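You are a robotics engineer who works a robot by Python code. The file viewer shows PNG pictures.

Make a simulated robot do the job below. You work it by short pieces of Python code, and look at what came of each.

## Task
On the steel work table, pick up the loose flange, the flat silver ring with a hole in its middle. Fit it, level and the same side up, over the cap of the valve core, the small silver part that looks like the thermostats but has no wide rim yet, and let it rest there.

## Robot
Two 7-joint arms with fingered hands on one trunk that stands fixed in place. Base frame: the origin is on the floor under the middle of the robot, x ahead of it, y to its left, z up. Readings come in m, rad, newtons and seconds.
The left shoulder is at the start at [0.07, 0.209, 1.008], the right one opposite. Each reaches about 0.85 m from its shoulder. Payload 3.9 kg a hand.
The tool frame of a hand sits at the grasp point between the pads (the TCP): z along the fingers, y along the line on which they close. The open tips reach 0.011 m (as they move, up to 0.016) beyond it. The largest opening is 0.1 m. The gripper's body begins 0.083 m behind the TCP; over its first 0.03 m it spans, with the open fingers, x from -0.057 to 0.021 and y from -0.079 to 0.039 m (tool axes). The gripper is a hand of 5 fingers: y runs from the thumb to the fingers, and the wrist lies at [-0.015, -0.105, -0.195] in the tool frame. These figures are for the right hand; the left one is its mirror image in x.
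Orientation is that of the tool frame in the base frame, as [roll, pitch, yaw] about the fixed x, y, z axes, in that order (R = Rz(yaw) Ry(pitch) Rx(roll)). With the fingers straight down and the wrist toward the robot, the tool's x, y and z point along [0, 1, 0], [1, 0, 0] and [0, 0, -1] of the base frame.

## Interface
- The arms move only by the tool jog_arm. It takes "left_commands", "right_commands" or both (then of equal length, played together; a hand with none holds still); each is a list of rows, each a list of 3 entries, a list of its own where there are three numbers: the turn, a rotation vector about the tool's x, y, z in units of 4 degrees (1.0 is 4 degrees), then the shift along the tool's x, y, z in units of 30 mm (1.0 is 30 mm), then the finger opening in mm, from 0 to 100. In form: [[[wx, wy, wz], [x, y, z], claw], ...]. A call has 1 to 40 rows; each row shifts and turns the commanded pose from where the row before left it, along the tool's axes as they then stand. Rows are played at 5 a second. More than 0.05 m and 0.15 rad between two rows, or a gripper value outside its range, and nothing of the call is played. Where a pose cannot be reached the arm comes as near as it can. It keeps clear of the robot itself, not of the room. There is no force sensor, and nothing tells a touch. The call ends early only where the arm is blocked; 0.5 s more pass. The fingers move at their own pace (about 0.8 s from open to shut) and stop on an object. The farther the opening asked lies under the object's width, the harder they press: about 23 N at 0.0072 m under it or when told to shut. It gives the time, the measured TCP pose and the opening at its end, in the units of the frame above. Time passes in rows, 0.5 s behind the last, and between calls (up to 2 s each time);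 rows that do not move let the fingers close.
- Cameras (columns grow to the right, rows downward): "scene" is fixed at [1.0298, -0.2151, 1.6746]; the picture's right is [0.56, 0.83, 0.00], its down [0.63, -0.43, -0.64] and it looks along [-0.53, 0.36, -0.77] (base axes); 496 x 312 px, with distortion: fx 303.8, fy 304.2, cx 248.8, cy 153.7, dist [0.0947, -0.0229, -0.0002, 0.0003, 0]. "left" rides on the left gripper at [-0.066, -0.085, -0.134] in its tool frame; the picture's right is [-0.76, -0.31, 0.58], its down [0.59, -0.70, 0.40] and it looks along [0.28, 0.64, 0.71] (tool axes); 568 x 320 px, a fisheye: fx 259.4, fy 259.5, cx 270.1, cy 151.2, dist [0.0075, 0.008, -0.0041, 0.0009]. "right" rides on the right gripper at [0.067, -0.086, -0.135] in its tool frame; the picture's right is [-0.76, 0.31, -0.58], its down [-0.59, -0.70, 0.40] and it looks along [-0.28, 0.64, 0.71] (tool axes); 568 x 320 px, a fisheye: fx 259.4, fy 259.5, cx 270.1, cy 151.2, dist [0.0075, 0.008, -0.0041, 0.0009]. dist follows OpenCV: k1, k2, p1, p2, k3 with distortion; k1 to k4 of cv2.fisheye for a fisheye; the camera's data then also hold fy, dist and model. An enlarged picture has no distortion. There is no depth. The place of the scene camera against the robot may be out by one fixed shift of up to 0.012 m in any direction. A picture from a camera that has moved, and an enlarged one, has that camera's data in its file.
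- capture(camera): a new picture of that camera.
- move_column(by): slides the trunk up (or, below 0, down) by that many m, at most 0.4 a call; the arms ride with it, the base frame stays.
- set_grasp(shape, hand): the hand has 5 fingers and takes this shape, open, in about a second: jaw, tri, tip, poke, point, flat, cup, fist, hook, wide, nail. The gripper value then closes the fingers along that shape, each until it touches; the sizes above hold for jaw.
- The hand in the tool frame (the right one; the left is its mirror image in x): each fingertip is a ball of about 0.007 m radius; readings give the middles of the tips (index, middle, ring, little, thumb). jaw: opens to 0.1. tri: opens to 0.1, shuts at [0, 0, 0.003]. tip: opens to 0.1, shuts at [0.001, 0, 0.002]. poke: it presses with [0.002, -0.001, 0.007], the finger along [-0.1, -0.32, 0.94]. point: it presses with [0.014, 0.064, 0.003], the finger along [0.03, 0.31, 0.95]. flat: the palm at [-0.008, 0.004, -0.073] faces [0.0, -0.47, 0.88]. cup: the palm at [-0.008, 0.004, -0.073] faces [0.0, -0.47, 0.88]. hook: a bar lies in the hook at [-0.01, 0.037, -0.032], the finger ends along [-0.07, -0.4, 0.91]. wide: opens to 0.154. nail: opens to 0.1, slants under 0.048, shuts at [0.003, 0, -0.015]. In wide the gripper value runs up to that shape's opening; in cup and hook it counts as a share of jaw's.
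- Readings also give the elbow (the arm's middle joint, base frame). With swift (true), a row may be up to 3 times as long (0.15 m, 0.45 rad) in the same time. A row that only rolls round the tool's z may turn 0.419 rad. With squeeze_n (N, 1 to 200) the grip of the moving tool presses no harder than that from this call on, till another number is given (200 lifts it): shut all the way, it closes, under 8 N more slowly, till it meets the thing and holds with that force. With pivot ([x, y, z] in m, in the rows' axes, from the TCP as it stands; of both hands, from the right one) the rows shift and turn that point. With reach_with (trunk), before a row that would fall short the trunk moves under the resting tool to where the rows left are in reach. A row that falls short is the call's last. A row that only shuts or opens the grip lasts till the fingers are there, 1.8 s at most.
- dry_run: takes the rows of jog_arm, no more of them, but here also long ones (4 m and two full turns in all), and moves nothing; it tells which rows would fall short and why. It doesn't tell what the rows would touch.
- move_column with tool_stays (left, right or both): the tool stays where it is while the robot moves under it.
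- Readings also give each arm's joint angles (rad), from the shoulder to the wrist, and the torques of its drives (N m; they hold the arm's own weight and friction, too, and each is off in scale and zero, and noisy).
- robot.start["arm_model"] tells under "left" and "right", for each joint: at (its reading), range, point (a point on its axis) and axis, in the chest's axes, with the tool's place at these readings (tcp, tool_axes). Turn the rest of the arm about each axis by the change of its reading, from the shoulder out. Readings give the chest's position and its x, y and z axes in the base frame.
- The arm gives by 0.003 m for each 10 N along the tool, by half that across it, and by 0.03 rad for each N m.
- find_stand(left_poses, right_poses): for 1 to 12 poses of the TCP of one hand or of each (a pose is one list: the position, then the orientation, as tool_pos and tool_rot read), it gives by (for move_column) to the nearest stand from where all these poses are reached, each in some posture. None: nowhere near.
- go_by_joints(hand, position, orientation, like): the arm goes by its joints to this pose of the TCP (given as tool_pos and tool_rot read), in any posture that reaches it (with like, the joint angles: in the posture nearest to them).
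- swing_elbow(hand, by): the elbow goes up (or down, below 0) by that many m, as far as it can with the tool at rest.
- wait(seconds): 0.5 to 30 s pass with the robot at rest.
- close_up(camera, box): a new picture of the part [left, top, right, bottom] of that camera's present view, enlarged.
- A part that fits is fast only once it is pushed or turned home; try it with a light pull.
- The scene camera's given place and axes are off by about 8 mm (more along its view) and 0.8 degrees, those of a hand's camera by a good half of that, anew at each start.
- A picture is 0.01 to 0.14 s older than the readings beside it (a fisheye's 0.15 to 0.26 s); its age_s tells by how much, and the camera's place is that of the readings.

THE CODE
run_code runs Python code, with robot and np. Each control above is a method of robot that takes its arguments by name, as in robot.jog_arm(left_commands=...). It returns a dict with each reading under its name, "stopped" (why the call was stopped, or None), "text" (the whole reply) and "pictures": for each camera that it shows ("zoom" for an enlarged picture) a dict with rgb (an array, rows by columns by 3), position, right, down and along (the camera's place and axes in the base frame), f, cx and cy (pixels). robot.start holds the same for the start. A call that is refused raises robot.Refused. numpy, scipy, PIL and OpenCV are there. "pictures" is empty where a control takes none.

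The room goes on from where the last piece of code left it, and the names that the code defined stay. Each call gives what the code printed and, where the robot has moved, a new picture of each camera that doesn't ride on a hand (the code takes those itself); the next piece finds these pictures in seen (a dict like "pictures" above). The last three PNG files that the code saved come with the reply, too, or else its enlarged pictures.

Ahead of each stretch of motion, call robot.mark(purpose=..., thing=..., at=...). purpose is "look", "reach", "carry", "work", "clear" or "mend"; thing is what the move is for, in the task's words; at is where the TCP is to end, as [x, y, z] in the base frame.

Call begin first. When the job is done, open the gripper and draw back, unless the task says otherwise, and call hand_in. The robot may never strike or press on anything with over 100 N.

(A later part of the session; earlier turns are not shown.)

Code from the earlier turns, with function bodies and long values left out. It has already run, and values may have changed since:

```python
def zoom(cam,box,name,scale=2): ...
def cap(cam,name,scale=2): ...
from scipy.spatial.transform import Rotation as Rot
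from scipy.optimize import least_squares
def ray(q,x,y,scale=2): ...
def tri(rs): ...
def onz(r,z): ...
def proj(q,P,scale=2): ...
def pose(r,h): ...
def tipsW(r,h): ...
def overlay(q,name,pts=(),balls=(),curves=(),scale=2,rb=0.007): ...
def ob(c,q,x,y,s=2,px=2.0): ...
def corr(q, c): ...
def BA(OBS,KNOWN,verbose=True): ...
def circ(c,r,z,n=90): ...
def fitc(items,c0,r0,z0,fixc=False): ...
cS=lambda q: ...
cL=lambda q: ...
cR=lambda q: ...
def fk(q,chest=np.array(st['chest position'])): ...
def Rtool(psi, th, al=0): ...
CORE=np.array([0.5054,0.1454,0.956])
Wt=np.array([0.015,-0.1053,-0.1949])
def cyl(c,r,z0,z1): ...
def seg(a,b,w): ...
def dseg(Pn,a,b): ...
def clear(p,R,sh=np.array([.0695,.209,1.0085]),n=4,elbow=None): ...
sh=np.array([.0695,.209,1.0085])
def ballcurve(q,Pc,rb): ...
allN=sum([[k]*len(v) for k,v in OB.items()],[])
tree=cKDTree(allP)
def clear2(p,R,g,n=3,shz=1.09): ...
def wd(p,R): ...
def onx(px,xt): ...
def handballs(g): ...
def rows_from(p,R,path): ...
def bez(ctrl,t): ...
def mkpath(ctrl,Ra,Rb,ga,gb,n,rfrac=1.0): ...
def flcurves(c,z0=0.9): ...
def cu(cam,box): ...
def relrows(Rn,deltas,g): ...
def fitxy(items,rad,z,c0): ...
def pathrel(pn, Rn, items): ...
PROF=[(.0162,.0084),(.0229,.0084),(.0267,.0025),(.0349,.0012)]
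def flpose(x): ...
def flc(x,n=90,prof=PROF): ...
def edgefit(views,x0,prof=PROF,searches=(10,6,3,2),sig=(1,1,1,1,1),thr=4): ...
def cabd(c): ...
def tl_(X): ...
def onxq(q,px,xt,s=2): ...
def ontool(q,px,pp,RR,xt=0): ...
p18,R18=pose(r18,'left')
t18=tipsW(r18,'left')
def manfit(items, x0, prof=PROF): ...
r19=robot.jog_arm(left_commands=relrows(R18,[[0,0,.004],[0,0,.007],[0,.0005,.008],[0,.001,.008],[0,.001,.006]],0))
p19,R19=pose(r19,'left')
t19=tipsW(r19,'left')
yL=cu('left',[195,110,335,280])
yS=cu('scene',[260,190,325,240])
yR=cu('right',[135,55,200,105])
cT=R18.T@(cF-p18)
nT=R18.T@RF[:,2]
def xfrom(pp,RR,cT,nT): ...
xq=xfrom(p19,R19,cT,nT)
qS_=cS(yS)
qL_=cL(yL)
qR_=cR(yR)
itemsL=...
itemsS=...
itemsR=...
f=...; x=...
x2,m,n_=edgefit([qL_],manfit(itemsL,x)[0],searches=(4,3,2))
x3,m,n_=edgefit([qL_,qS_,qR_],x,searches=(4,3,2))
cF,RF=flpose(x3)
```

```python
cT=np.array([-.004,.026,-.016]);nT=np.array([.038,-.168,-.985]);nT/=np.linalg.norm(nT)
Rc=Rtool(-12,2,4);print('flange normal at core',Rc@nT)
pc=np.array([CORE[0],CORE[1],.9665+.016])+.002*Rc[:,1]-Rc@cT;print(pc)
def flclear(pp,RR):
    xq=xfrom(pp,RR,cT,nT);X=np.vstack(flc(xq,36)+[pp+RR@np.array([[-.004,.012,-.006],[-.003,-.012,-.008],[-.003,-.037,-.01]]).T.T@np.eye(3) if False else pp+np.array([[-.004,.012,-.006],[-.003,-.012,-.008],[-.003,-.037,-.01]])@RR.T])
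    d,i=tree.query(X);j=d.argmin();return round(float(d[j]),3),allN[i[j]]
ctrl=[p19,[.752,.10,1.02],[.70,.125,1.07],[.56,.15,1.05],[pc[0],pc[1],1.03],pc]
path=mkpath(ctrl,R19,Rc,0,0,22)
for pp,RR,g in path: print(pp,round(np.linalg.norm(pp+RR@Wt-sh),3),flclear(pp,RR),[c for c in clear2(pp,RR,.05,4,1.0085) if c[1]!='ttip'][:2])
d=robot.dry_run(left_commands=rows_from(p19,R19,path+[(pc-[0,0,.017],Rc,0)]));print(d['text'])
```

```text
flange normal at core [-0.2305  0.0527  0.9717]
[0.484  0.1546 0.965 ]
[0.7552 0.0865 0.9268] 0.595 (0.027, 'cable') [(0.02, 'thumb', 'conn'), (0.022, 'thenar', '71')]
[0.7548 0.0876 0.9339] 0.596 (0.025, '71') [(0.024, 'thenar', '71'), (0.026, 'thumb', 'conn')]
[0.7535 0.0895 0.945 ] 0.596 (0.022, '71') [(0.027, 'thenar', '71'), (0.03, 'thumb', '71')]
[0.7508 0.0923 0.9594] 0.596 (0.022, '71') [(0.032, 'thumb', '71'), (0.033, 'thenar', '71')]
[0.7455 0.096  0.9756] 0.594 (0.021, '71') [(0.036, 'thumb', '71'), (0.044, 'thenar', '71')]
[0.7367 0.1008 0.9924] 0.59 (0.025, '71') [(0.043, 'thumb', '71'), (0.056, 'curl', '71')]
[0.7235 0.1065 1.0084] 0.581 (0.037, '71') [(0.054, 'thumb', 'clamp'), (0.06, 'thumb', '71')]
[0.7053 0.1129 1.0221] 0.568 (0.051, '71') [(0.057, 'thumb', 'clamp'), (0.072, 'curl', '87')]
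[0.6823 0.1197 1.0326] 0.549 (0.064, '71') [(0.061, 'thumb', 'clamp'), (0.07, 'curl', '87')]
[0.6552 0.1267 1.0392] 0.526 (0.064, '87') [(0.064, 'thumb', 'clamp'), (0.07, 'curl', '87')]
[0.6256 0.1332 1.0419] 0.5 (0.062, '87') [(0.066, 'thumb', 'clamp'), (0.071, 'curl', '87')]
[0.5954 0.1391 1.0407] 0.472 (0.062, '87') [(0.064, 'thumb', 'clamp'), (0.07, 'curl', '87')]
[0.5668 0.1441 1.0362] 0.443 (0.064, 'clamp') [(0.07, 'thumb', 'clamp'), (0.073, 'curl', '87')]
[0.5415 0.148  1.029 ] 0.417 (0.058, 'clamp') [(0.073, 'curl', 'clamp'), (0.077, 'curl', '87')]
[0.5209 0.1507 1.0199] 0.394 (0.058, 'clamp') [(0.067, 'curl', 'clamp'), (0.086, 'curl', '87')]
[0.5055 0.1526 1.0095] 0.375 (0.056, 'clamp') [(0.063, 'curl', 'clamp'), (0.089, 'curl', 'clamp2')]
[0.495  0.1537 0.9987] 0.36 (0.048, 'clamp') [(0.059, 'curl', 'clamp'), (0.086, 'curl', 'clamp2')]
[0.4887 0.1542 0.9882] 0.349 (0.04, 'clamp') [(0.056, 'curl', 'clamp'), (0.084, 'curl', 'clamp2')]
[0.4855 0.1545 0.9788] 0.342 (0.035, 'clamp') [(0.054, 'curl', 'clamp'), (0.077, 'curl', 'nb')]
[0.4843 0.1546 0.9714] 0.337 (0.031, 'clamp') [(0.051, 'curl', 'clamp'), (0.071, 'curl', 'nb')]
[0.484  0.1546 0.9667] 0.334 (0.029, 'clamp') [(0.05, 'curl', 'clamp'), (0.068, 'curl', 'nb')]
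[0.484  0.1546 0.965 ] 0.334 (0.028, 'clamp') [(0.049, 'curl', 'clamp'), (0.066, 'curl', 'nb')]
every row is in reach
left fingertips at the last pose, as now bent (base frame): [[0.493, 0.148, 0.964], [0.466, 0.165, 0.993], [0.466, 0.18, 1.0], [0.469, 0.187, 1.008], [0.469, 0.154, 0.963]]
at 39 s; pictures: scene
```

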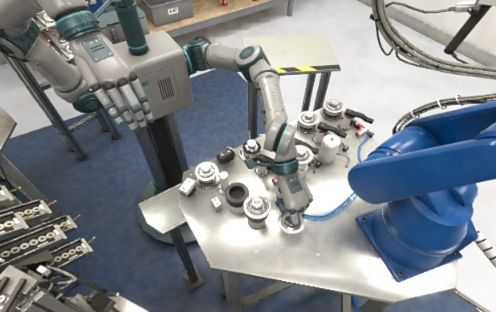

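```python
robot.mark(purpose='carry',thing='loose flange',at=[float(pc[0]),float(pc[1]),.95])
r20=robot.jog_arm(left_commands=rows_from(p19,R19,path));print(r20['text'])
p20,R20=pose(r20,'left');t20=tipsW(r20,'left');print(t20,p20-pc,Rot.from_matrix(R20@Rc.T).as_rotvec())
aL=cu('left',[195,110,335,280]);aS=cu('scene',[218,112,288,172]);aR=cu('right',[10,90,90,160])
xq=xfrom(p20,R20,cT,nT)
def corec(c,dz=0): return [circ(c,.0138,.956+dz),circ(c,.0188,.9375+dz),circ(c,.029,.9335+dz)]
overlay(cL(aL),'a.png',curves=corec(CORE));overlay(cS(aS),'b.png',scale=3,curves=corec(CORE));overlay(cR(aR),'c.png',curves=corec(CORE))
```

```text
time: 43.2
left_tool_pos: [0.4829, 0.153, 0.9645]
left_tool_rot: [3.072, -0.038, 1.362]
left_finger_gap: 0.0093
left_shape: nail
left_fingertips: [[-0.0043, 0.0126, -0.0148], [0.0075, -0.0144, -0.0465], [0.0226, -0.0186, -0.0524], [0.0309, -0.0167, -0.0605], [-0.0025, -0.0124, -0.0162]]
left_joint angles: [2.562, 1.11, 1.002, 2.222, -1.227, -1.358, 1.272]
left_joint torques: [11.3, -4.35, 6.39, -5.09, -0.5, 0.17, 0.0]
left_elbow: [0.164, 0.4578, 1.1235]
right_tool_pos: [0.5156, -0.1482, 1.2584]
right_tool_rot: [3.141, 0.0, 1.714]
right_finger_gap: 0.1
right_shape: jaw
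right_fingertips: [[0.0064, 0.0559, -0.0005], [-0.0116, 0.0565, 0.0032], [-0.0285, 0.0565, 0.0001], [-0.0427, 0.0533, -0.0211], [0.0, -0.0582, 0.0021]]
right_joint angles: [2.951, 0.33, 0.651, 1.107, -0.079, -1.7, 0.77]
right_joint torques: [9.36, -0.73, 3.47, -6.43, -0.07, 0.39, 0.11]
right_elbow: [0.1457, -0.2881, 1.2759]
left joints allow a turn about the tool's z of: [5.061, -2.269]
trunk travel left (down, up): [-0.65, 0.19]
chest position: [0.0006, -0.0004, 1.0074]
chest axes: [[1.0, 0.0, 0.0], [0.0, 1.0, 0.0], [0.0, 0.0, 1.0]]
[[0.4932 0.1458 0.98  ]
 [0.4669 0.1623 1.0101]
 [0.4655 0.1778 1.0163]
 [0.4684 0.1853 1.0248]
 [0.4691 0.1528 0.9797]] [-0.0011 -0.0016 -0.0005] [ 0.0032 -0.0004 -0.0018]
at 43 s; pictures: scene, a.png, b.png, c.png
```

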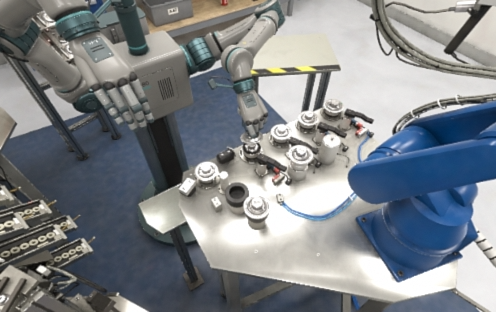

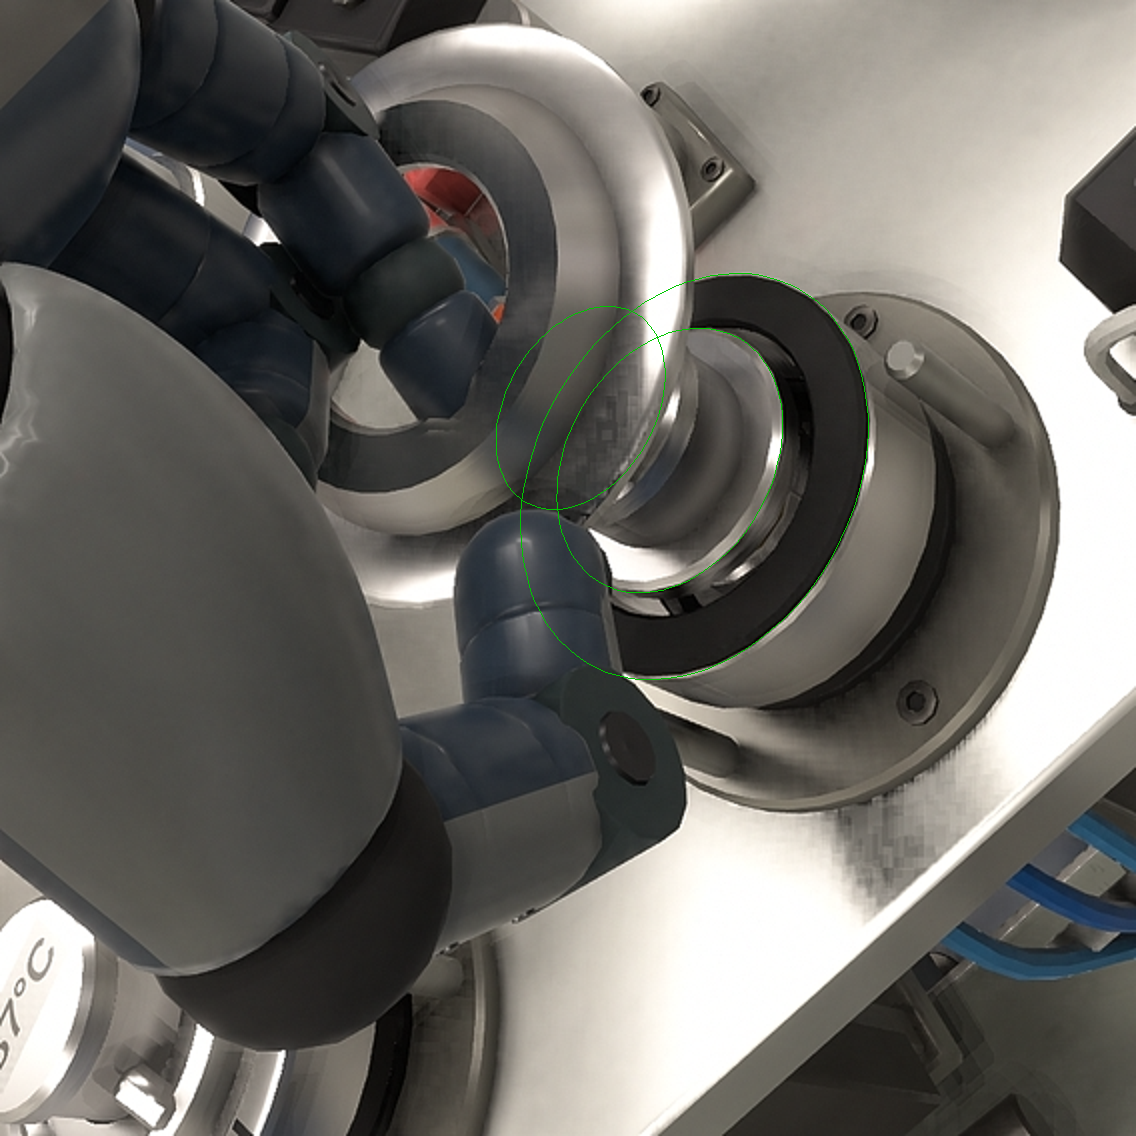

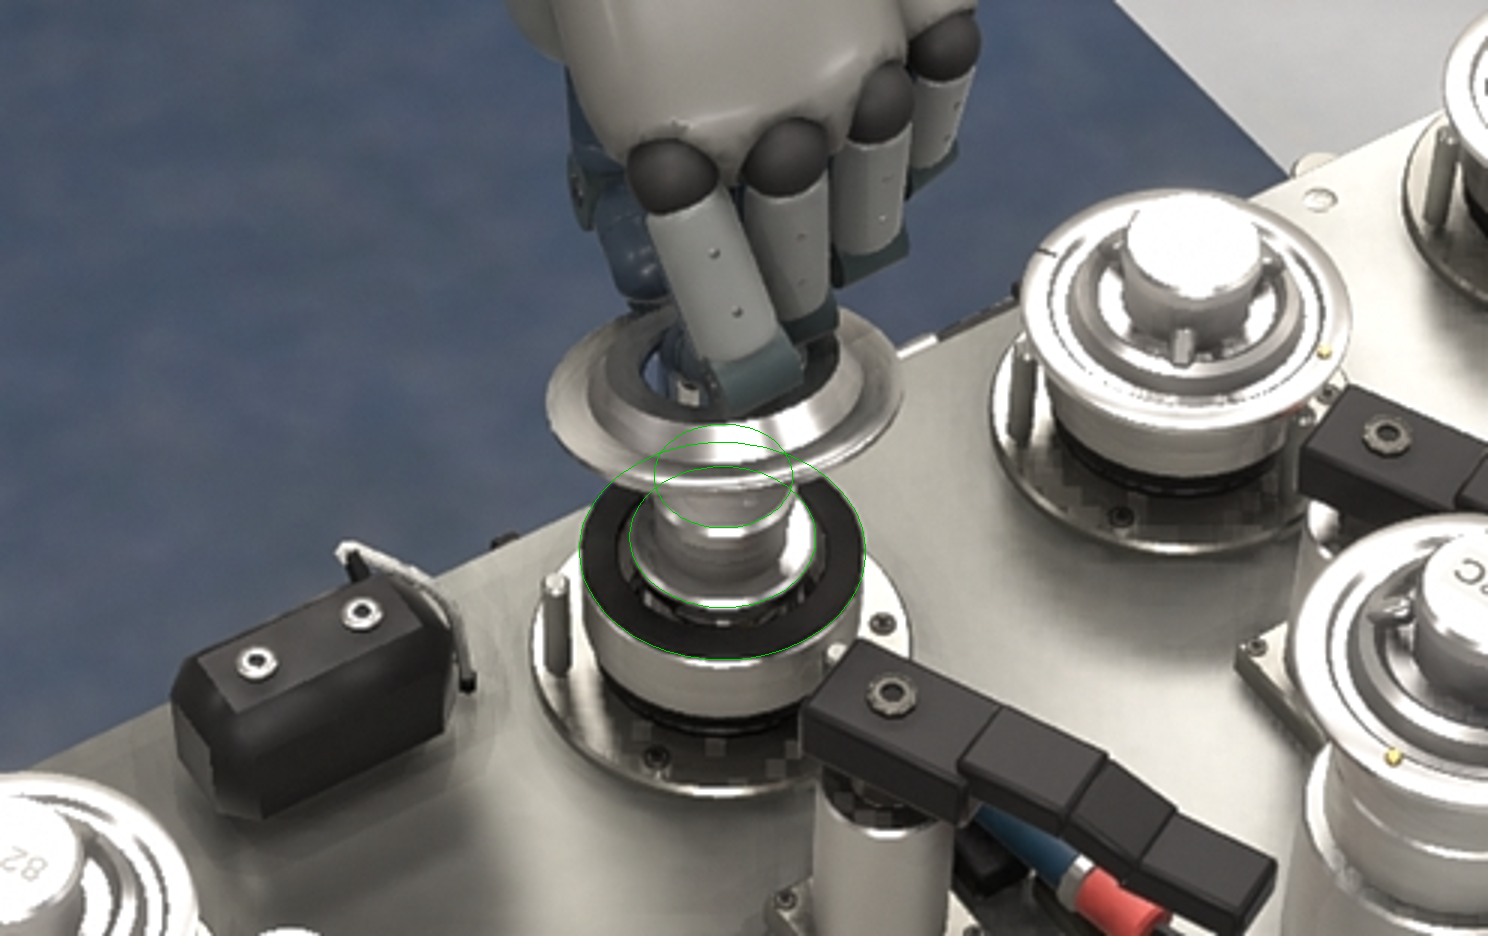

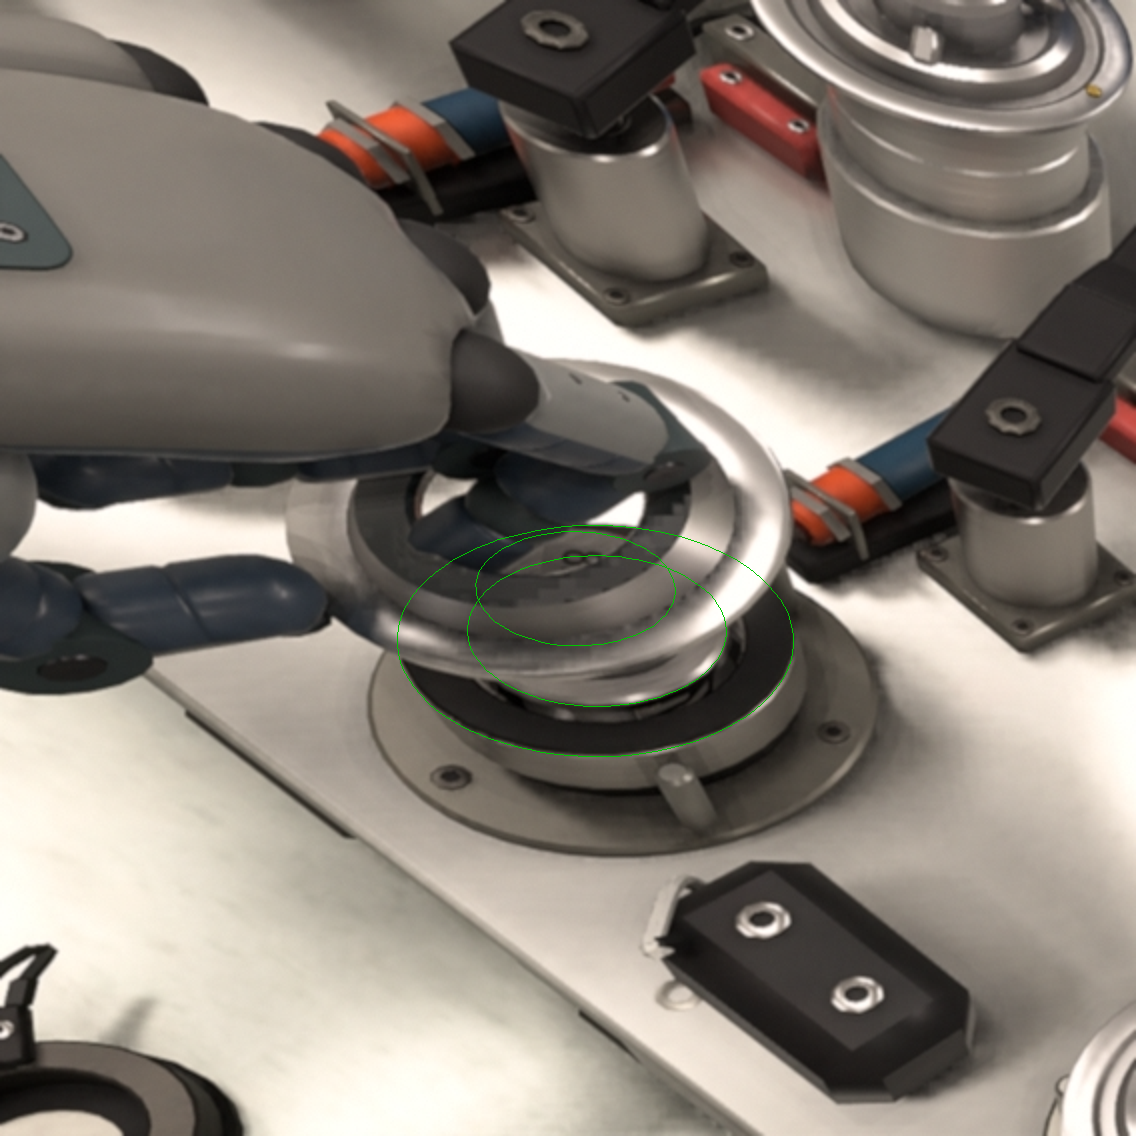

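```python
qS_=cS(aS);qL_=cL(aL);qR_=cR(aR)
itemsL=[(qL_,2,0,[(425,164),(490,198),(508,265),(370,434)]),(qL_,2,1,[(425,100),(520,145),(557,260),(537,360),(470,450),(370,492)]),(qL_,2,2,[(475,85),(580,148),(621,265),(395,535)]),(qL_,2,3,[(500,23),(630,90),(694,260),(672,400),(400,608),(612,500)])]
itemsS=[(qS_,3,3,[(546,400),(590,462),(700,490),(840,468),(904,385),(610,325),(870,325)]),(qS_,3,2,[(589,392),(630,447),(715,464),(820,440),(864,380)]),(qS_,3,1,[(611,365),(660,410),(790,405),(840,360)]),(qS_,3,0,[(641,365)])]
itemsR=[(qR_,2,3,[(286,520),(390,645),(540,681),(720,632),(792,515),(720,405),(560,358)]),(qR_,2,1,[(352,510),(400,573),(520,606),(650,572),(692,500)]),(qR_,2,0,[(414,510),(520,574),(620,548),(646,500)]),(qR_,2,2,[(735,510),(540,648)])]
for nm,it in (('L',itemsL),('LS',itemsL+itemsS),('SR',itemsS+itemsR),('all',itemsL+itemsS+itemsR)):
    x,f=manfit(it,xq);cF,RF=flpose(x);print(nm,x[:3],np.degrees(x[3:]),np.abs(f).mean(),'tool',R20.T@(cF-p20),R20.T@RF[:,2])
x3,m,n_=edgefit([qL_,qS_,qR_],x,searches=(4,3,2));cF,RF=flpose(x3);print(x3[:3],np.degrees(x3[3:]),m,n_,R20.T@(cF-p20),R20.T@RF[:,2])
print('hole centre',cF+RF@[0,0,.007],'tips in flange',(t20[[0,4]]-cF)@RF)
# core in the same views
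cn=[(qL_,[(740,273),(830,312),(868,420),(820,585),(740,655),(660,678)]),(qS_,[(581,550),(640,636),(722,659),(820,630),(865,550)]),(qR_,[(440,705),(600,757),(730,726),(794,640)])]
cn=[(q,[(a*2/(3 if q is qS_ else 2),b*2/(3 if q is qS_ else 2)) for a,b in pts]) for q,pts in cn]
print('nest',fitc(cn,CORE[:2],.029,.9335))
cn=[(qL_,[(740,340),(783,420),(740,545),(640,594)]),(qS_,[(630,540),(722,608),(816,540)]),(qR_,[(600,705),(700,672),(520,690)])]
cn=[(q,[(a*2/(3 if q is qS_ else 2),b*2/(3 if q is qS_ else 2)) for a,b in pts]) for q,pts in cn]
print('collar',fitc(cn,CORE[:2],.0188,.9375))
overlay(qL_,'a.png',curves=flc(x3),balls=t20[[0,4]]);overlay(qS_,'b.png',curves=flc(x3),scale=3);overlay(qR_,'c.png',curves=flc(x3),balls=t20[[0,4]])
```

```text
L [0.5088 0.1451 0.9813] [ -2.3325 -16.1291] 2.075 tool [-0.0017  0.0281 -0.0149] [ 0.0182 -0.2126 -0.977 ]
LS [0.5075 0.1445 0.9818] [ -3.8954 -14.3132] 2.5783783783783787 tool [-0.0025  0.0269 -0.0156] [ 0.0513 -0.1879 -0.9809]
SR [0.5075 0.1447 0.9826] [ -3.6637 -13.6201] 2.7114285714285717 tool [-0.0023  0.027  -0.0163] [ 0.05   -0.1754 -0.9832]
all [0.5075 0.1447 0.982 ] [ -3.0988 -14.6238] 2.8290909090909087 tool [-0.0023  0.027  -0.0158] [ 0.0367 -0.1902 -0.9811]
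[0.5072 0.1446 0.9823] [ -3.0009 -14.0942] 0.5210163907101202 [230, 214, 283] [-0.0025  0.0267 -0.0161] [ 0.037  -0.181  -0.9828]
hole centre [0.5055 0.145  0.9891] tips in flange [[-0.0141  0.0012  0.0012]
 [-0.0376  0.008   0.0071]]
nest (array([0.0289, 0.9334, 0.5054, 0.1454]), np.float64(0.39))
collar (array([0.0187, 0.9371, 0.5053, 0.1457]), np.float64(0.27))
at 43 s; pictures: a.png, b.png, c.png
```

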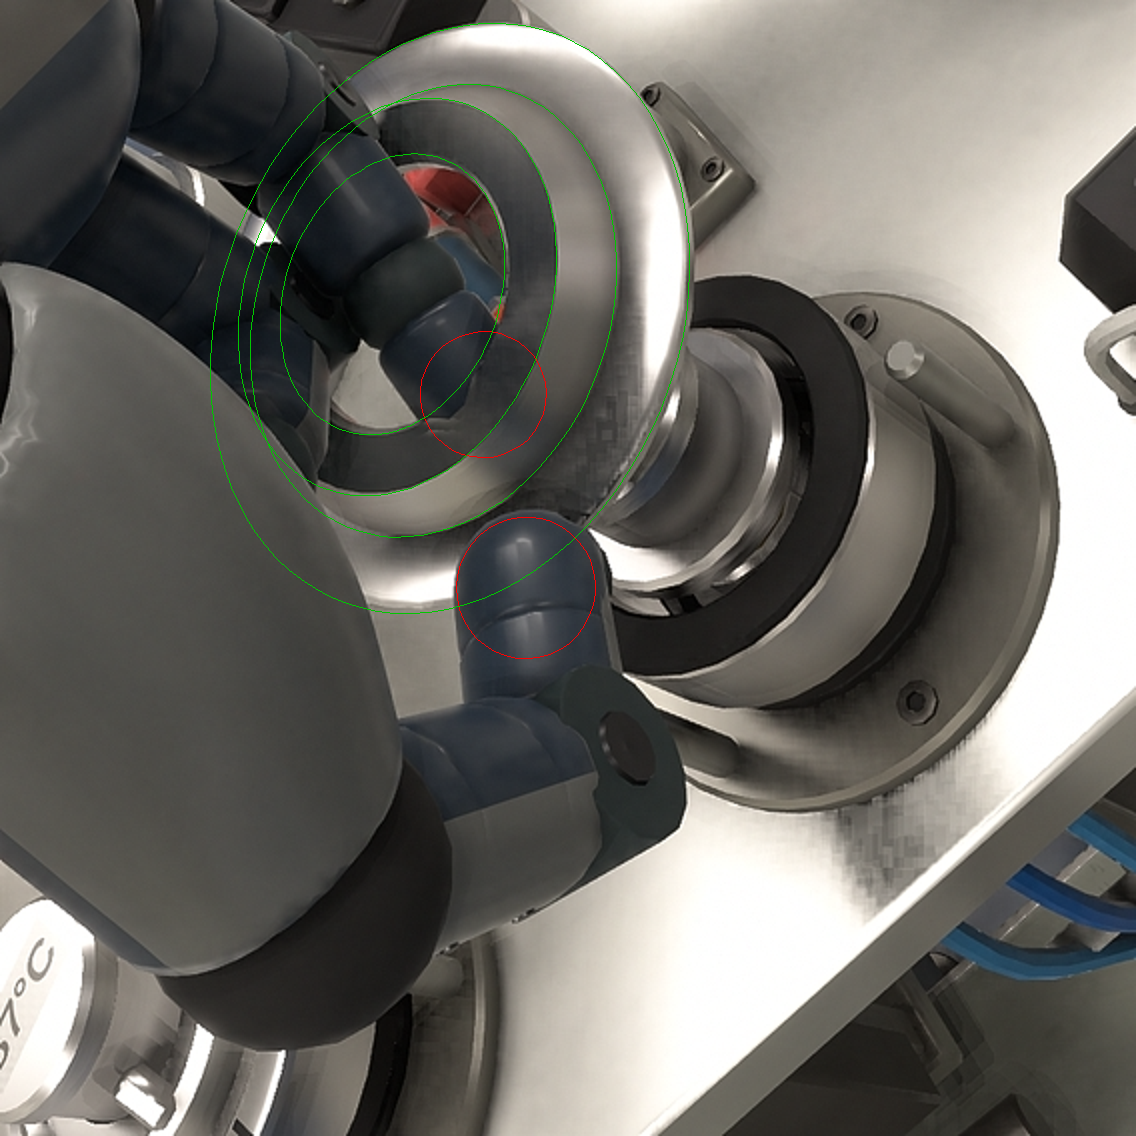

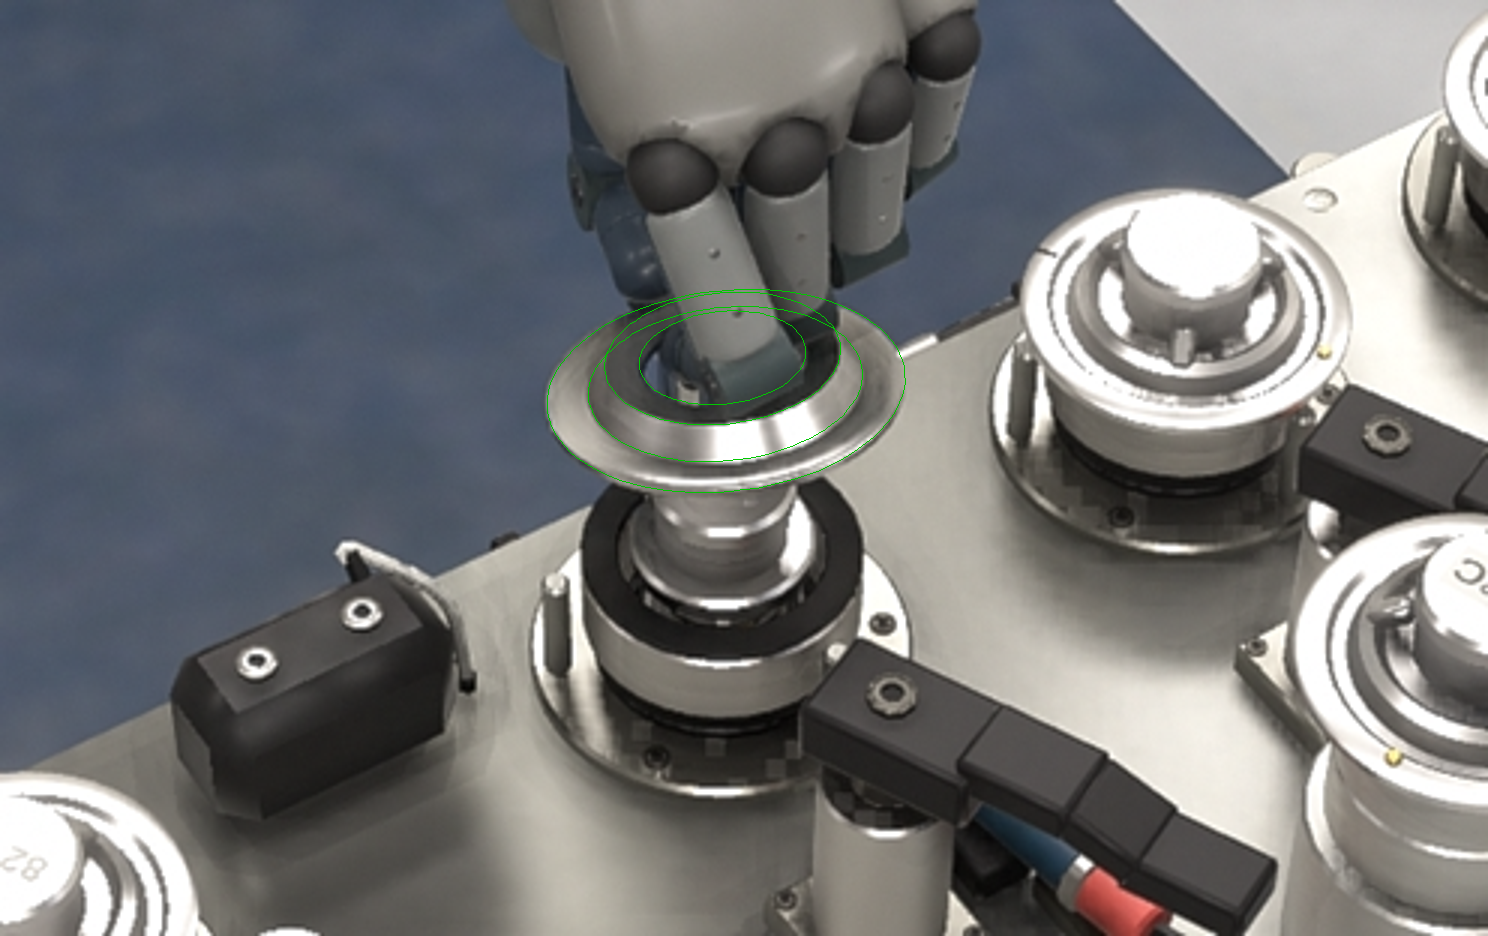

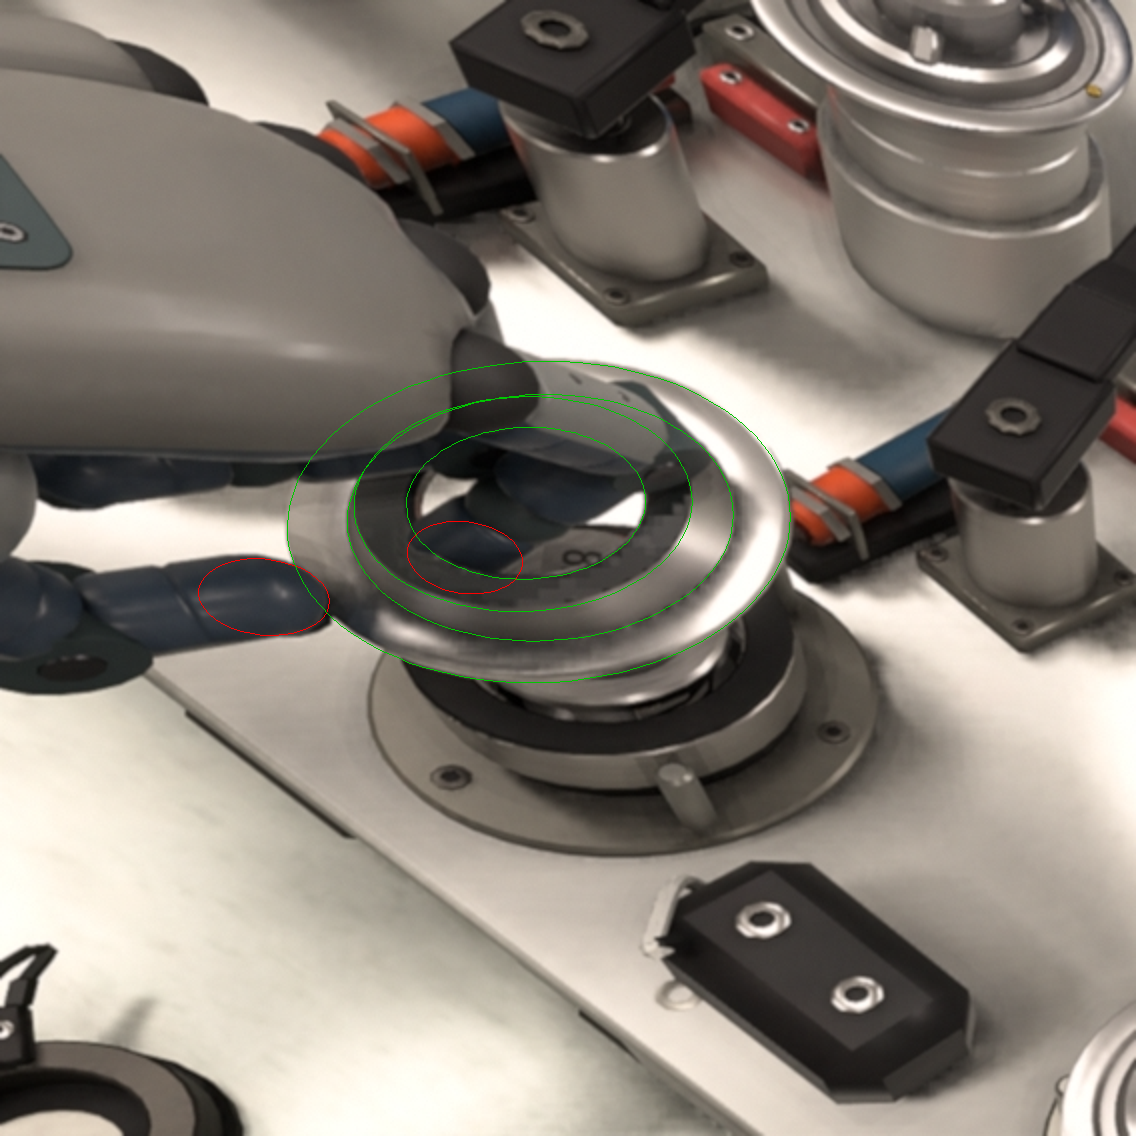

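```python
uh=R20[:,1]*[1,1,0];uh/=np.linalg.norm(uh);vh=np.array([-uh[1],uh[0],0])
D=.0005*uh-.0002*vh+[0,0,-.014]
r21=robot.jog_arm(left_commands=relrows(R20,[D*.25,D*.35,D*.25,D*.15],0));print(r21['text'])
p21,R21=pose(r21,'left');t21=tipsW(r21,'left');print(t21,p21-p20)
cT=R20.T@(cF-p20);nT=R20.T@RF[:,2]
def measure(rr,x0=None):
    pp,RR=pose(rr,'left')
    vs=[cL(cu('left',[195,110,335,280])),cS(cu('scene',[218,112,288,172])),cR(cu('right',[10,90,90,160]))]
    x0=xfrom(pp,RR,cT,nT) if x0 is None else x0
    x,m,n_=edgefit(vs,x0,searches=(7,5,3,2));c,Rf=flpose(x);h=c+Rf@[0,0,.007]
    print(x[:3],np.degrees(x[3:]),m,n_,'tool',RR.T@(c-pp),RR.T@Rf[:,2]);print('hole u,v,z',(h-CORE)@uh,(h-CORE)@vh,h[2]-CORE[2])
    for q,nm,s in zip(vs,'abc',(2,3,2)): overlay(q,nm+'.png',curves=flc(x)+[corec(CORE)[2]],scale=s)
    return x,vs
x21,vs21=measure(r21)
```

```text
time: 44.3
left_tool_pos: [0.4842, 0.1538, 0.951]
left_tool_rot: [3.072, -0.038, 1.362]
left_finger_gap: 0.0093
left_shape: nail
left_fingertips: [[-0.0043, 0.0126, -0.0148], [0.0075, -0.0144, -0.0465], [0.0226, -0.0186, -0.0524], [0.0309, -0.0167, -0.0605], [-0.0025, -0.0124, -0.0162]]
left_joint angles: [2.543, 1.117, 0.981, 2.243, -1.278, -1.33, 1.286]
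left_joint torques: [11.5, -4.17, 6.7, -4.72, -0.61, 0.21, 0.04]
left_elbow: [0.1675, 0.4569, 1.1201]
right_tool_pos: [0.5156, -0.1481, 1.2584]
right_tool_rot: [3.141, 0.0, 1.714]
right_finger_gap: 0.1
right_shape: jaw
right_fingertips: [[0.0064, 0.0559, -0.0005], [-0.0116, 0.0565, 0.0032], [-0.0285, 0.0565, 0.0001], [-0.0427, 0.0533, -0.0211], [0.0, -0.0582, 0.0021]]
right_joint angles: [2.951, 0.33, 0.651, 1.107, -0.079, -1.7, 0.77]
right_joint torques: [9.02, -1.02, 3.31, -6.13, -0.07, 0.43, 0.1]
right_elbow: [0.1457, -0.2881, 1.2759]
left joints allow a turn about the tool's z of: [5.061, -2.269]
trunk travel left (down, up): [-0.65, 0.19]
chest position: [0.0006, -0.0004, 1.0074]
chest axes: [[1.0, 0.0, 0.0], [0.0, 1.0, 0.0], [0.0, 0.0, 1.0]]
[[0.4945 0.1466 0.9665]
 [0.4682 0.1631 0.9966]
 [0.4668 0.1786 1.0028]
 [0.4697 0.1861 1.0113]
 [0.4704 0.1536 0.9662]] [ 0.0013  0.0008 -0.0135]
[0.5084 0.1451 0.9685] [ -2.6366 -13.2486] 0.5400390596274014 [100, 197, 287] tool [-0.0028  0.0267 -0.0158] [ 0.0341 -0.1654 -0.9856]
hole u,v,z 0.0013763740415699134 0.0003260602299353948 0.01928019259668079
at 44 s; pictures: scene, a.png, b.png, c.png
```

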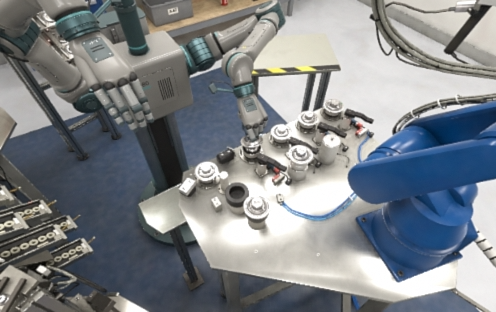

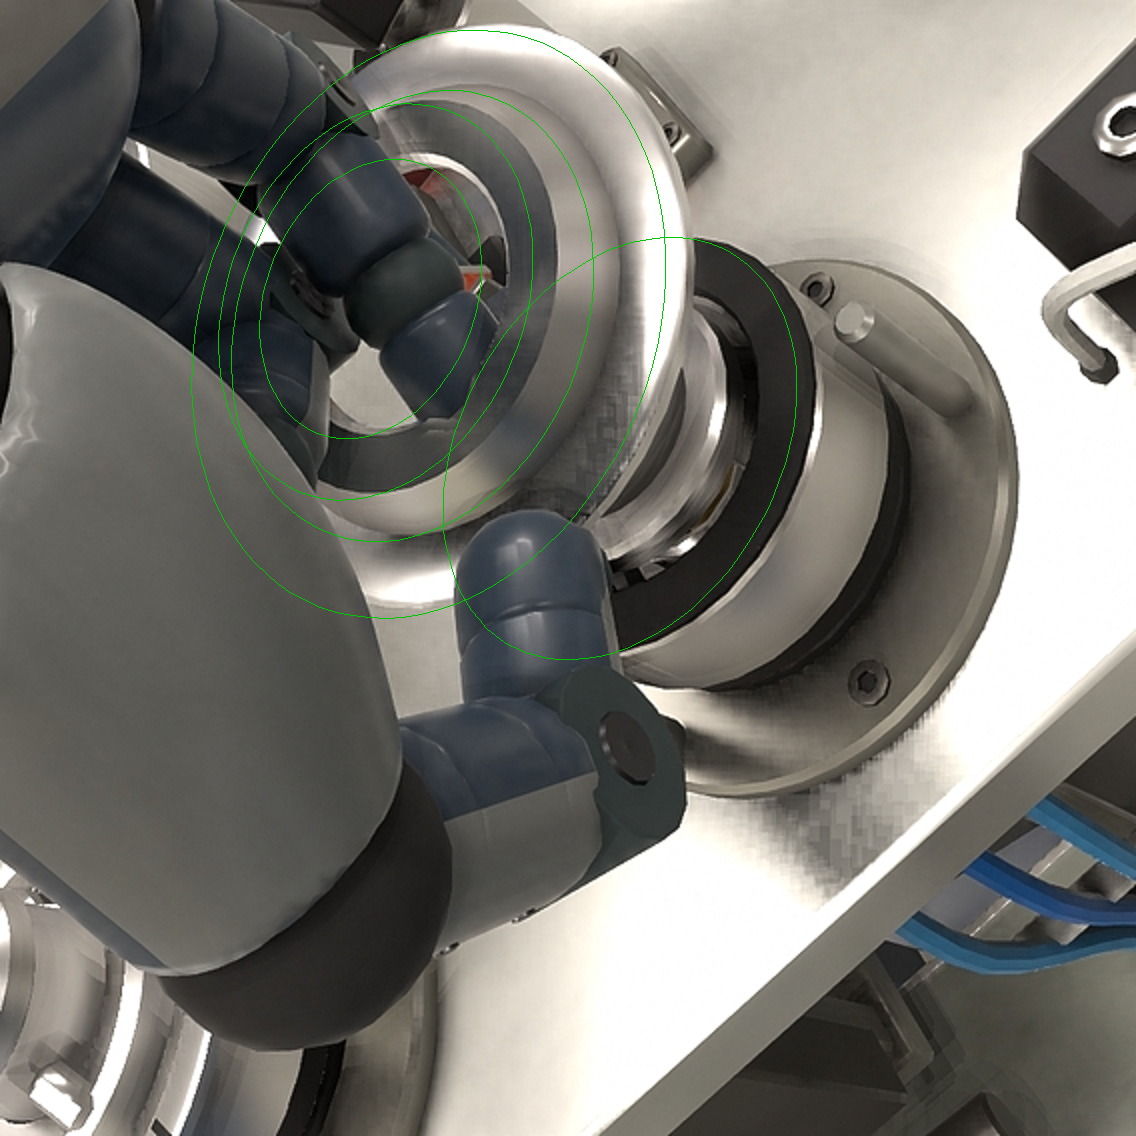

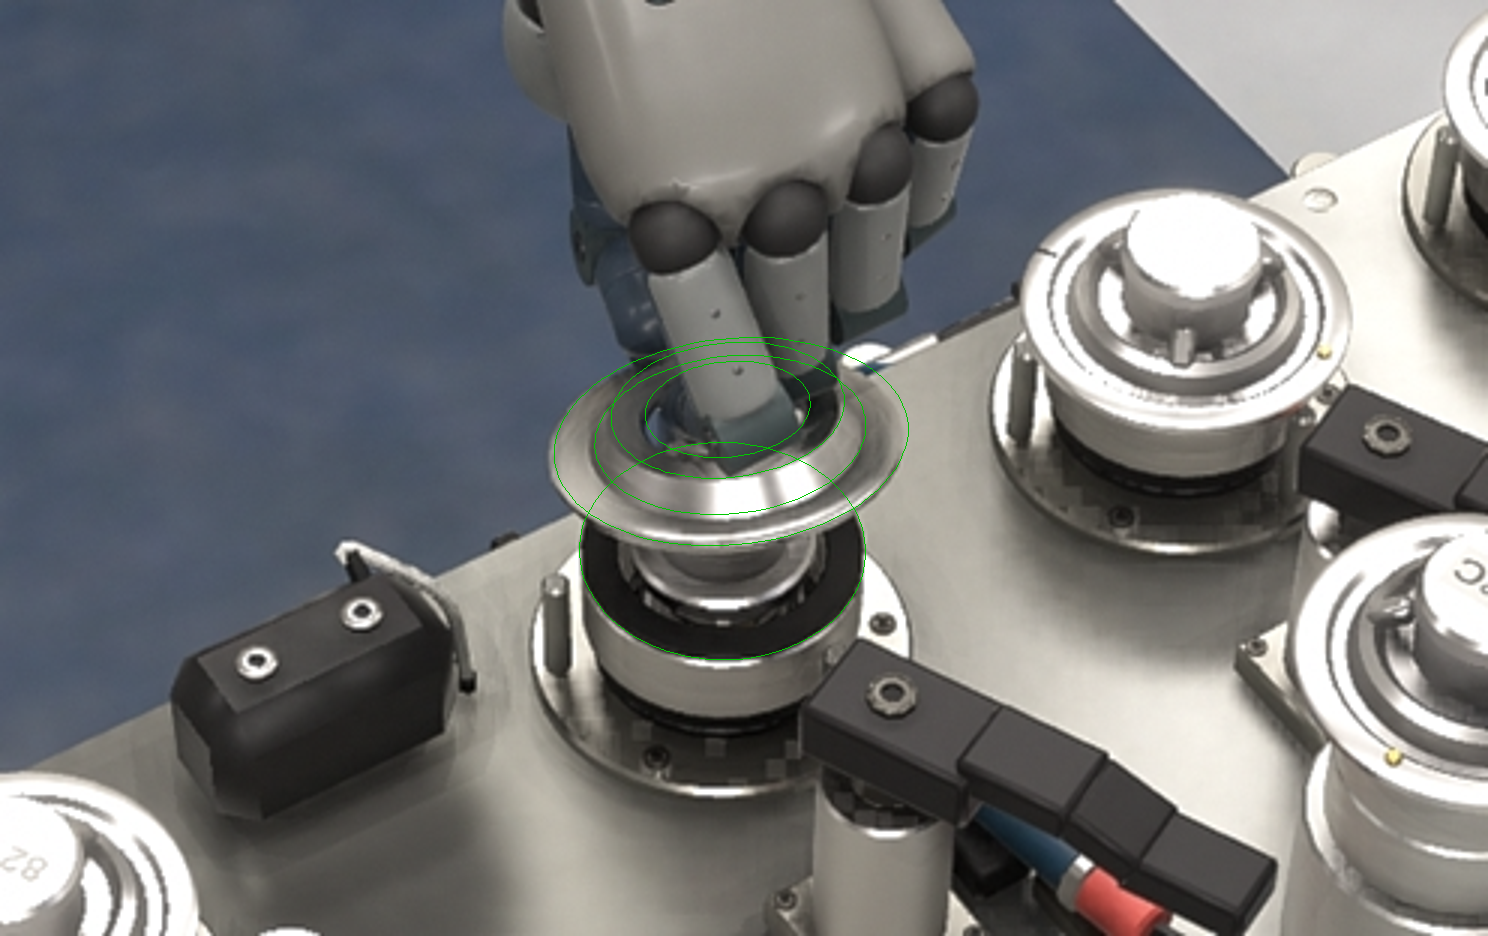

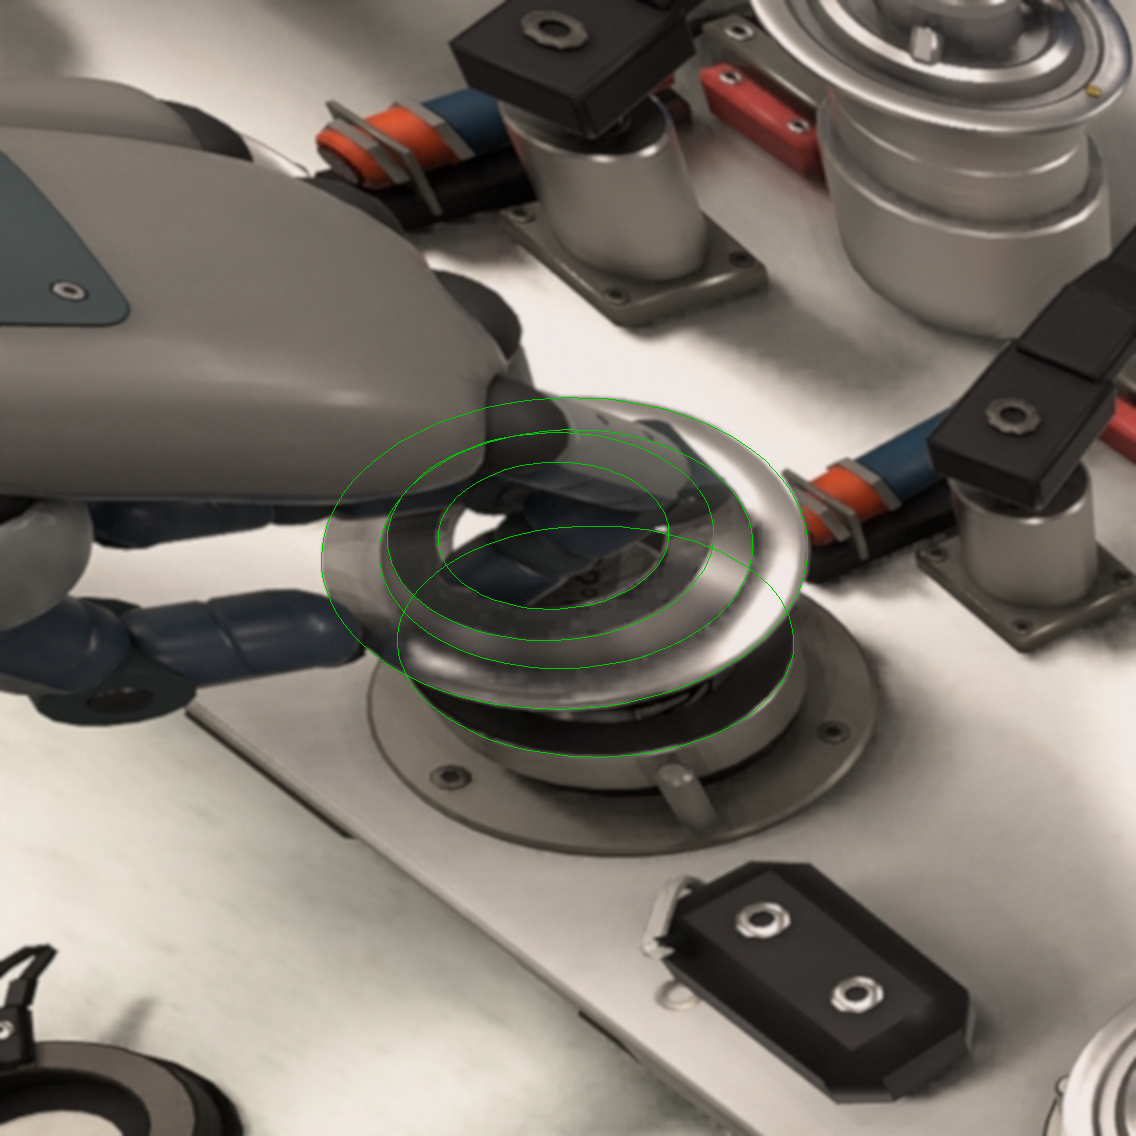

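```python
import inspect
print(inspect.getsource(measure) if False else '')
print(r21.keys())
print(p21, R21, uh, vh)
try:
    x22=measure(r21,x0=x21)
    print(x22)
except Exception as e:
    import traceback; traceback.print_exc()
```

```text
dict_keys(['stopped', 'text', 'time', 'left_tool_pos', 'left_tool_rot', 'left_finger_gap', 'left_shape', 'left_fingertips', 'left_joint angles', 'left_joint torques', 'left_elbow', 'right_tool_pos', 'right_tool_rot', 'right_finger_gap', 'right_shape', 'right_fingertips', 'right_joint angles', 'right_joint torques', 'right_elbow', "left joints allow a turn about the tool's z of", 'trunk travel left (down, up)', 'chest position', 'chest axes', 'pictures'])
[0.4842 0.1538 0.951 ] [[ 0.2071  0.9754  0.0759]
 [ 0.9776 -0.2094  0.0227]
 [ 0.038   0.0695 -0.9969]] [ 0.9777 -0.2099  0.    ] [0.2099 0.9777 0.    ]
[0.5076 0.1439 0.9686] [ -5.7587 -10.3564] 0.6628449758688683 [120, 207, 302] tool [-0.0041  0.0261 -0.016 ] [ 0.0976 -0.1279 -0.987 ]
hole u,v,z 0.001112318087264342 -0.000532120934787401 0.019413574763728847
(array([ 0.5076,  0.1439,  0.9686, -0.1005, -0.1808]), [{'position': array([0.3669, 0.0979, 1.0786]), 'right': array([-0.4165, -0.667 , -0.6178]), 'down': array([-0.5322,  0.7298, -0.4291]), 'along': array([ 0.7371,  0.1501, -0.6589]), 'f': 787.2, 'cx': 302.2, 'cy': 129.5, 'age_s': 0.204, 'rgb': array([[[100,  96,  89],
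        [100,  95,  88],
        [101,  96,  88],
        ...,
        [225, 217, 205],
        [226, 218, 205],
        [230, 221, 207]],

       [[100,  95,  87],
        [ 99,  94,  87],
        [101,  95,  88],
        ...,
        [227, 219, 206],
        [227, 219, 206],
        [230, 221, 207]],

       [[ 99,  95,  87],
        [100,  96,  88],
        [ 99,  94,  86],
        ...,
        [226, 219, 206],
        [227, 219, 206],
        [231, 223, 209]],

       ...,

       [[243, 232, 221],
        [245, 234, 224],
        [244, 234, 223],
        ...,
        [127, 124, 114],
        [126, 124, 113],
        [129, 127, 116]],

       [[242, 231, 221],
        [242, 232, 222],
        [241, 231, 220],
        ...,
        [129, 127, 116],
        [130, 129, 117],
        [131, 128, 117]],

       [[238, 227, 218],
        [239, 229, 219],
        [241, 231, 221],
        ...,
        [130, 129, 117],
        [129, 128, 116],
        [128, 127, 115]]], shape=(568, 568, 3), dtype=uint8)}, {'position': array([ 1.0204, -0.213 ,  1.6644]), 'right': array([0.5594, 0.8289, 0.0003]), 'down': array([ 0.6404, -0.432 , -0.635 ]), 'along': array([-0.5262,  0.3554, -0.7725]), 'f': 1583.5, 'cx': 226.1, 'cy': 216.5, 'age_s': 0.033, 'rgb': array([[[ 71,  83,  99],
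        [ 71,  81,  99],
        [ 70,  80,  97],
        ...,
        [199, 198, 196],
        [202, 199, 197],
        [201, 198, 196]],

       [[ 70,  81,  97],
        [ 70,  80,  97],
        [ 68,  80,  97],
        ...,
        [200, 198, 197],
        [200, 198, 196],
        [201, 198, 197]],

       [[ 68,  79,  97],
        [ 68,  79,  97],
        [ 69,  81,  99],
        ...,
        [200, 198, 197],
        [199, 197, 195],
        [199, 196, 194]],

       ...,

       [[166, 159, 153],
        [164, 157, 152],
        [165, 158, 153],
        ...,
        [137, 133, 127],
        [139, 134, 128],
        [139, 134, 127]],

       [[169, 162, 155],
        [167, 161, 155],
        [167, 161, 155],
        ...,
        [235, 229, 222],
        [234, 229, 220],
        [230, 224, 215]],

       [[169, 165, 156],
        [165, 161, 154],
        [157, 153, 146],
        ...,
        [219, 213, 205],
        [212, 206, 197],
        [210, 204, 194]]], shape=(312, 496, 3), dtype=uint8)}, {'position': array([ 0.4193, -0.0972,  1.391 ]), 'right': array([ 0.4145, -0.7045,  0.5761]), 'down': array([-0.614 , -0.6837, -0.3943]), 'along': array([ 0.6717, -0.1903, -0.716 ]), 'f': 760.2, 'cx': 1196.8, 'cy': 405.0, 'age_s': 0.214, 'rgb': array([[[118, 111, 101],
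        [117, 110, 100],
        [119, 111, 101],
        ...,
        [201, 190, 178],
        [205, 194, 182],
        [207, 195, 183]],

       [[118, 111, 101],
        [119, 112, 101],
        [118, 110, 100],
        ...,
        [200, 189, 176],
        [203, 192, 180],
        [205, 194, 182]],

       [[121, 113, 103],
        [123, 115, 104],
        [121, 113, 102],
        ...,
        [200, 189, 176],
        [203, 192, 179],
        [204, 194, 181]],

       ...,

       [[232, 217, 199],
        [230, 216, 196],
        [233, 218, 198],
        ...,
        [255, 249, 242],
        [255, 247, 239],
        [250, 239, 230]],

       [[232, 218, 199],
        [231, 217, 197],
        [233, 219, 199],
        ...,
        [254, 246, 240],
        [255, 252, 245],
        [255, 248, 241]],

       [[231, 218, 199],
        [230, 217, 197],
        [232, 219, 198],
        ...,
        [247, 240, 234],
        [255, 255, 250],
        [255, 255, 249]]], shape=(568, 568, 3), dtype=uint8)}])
at 44 s; pictures: a.png, b.png, c.png
```

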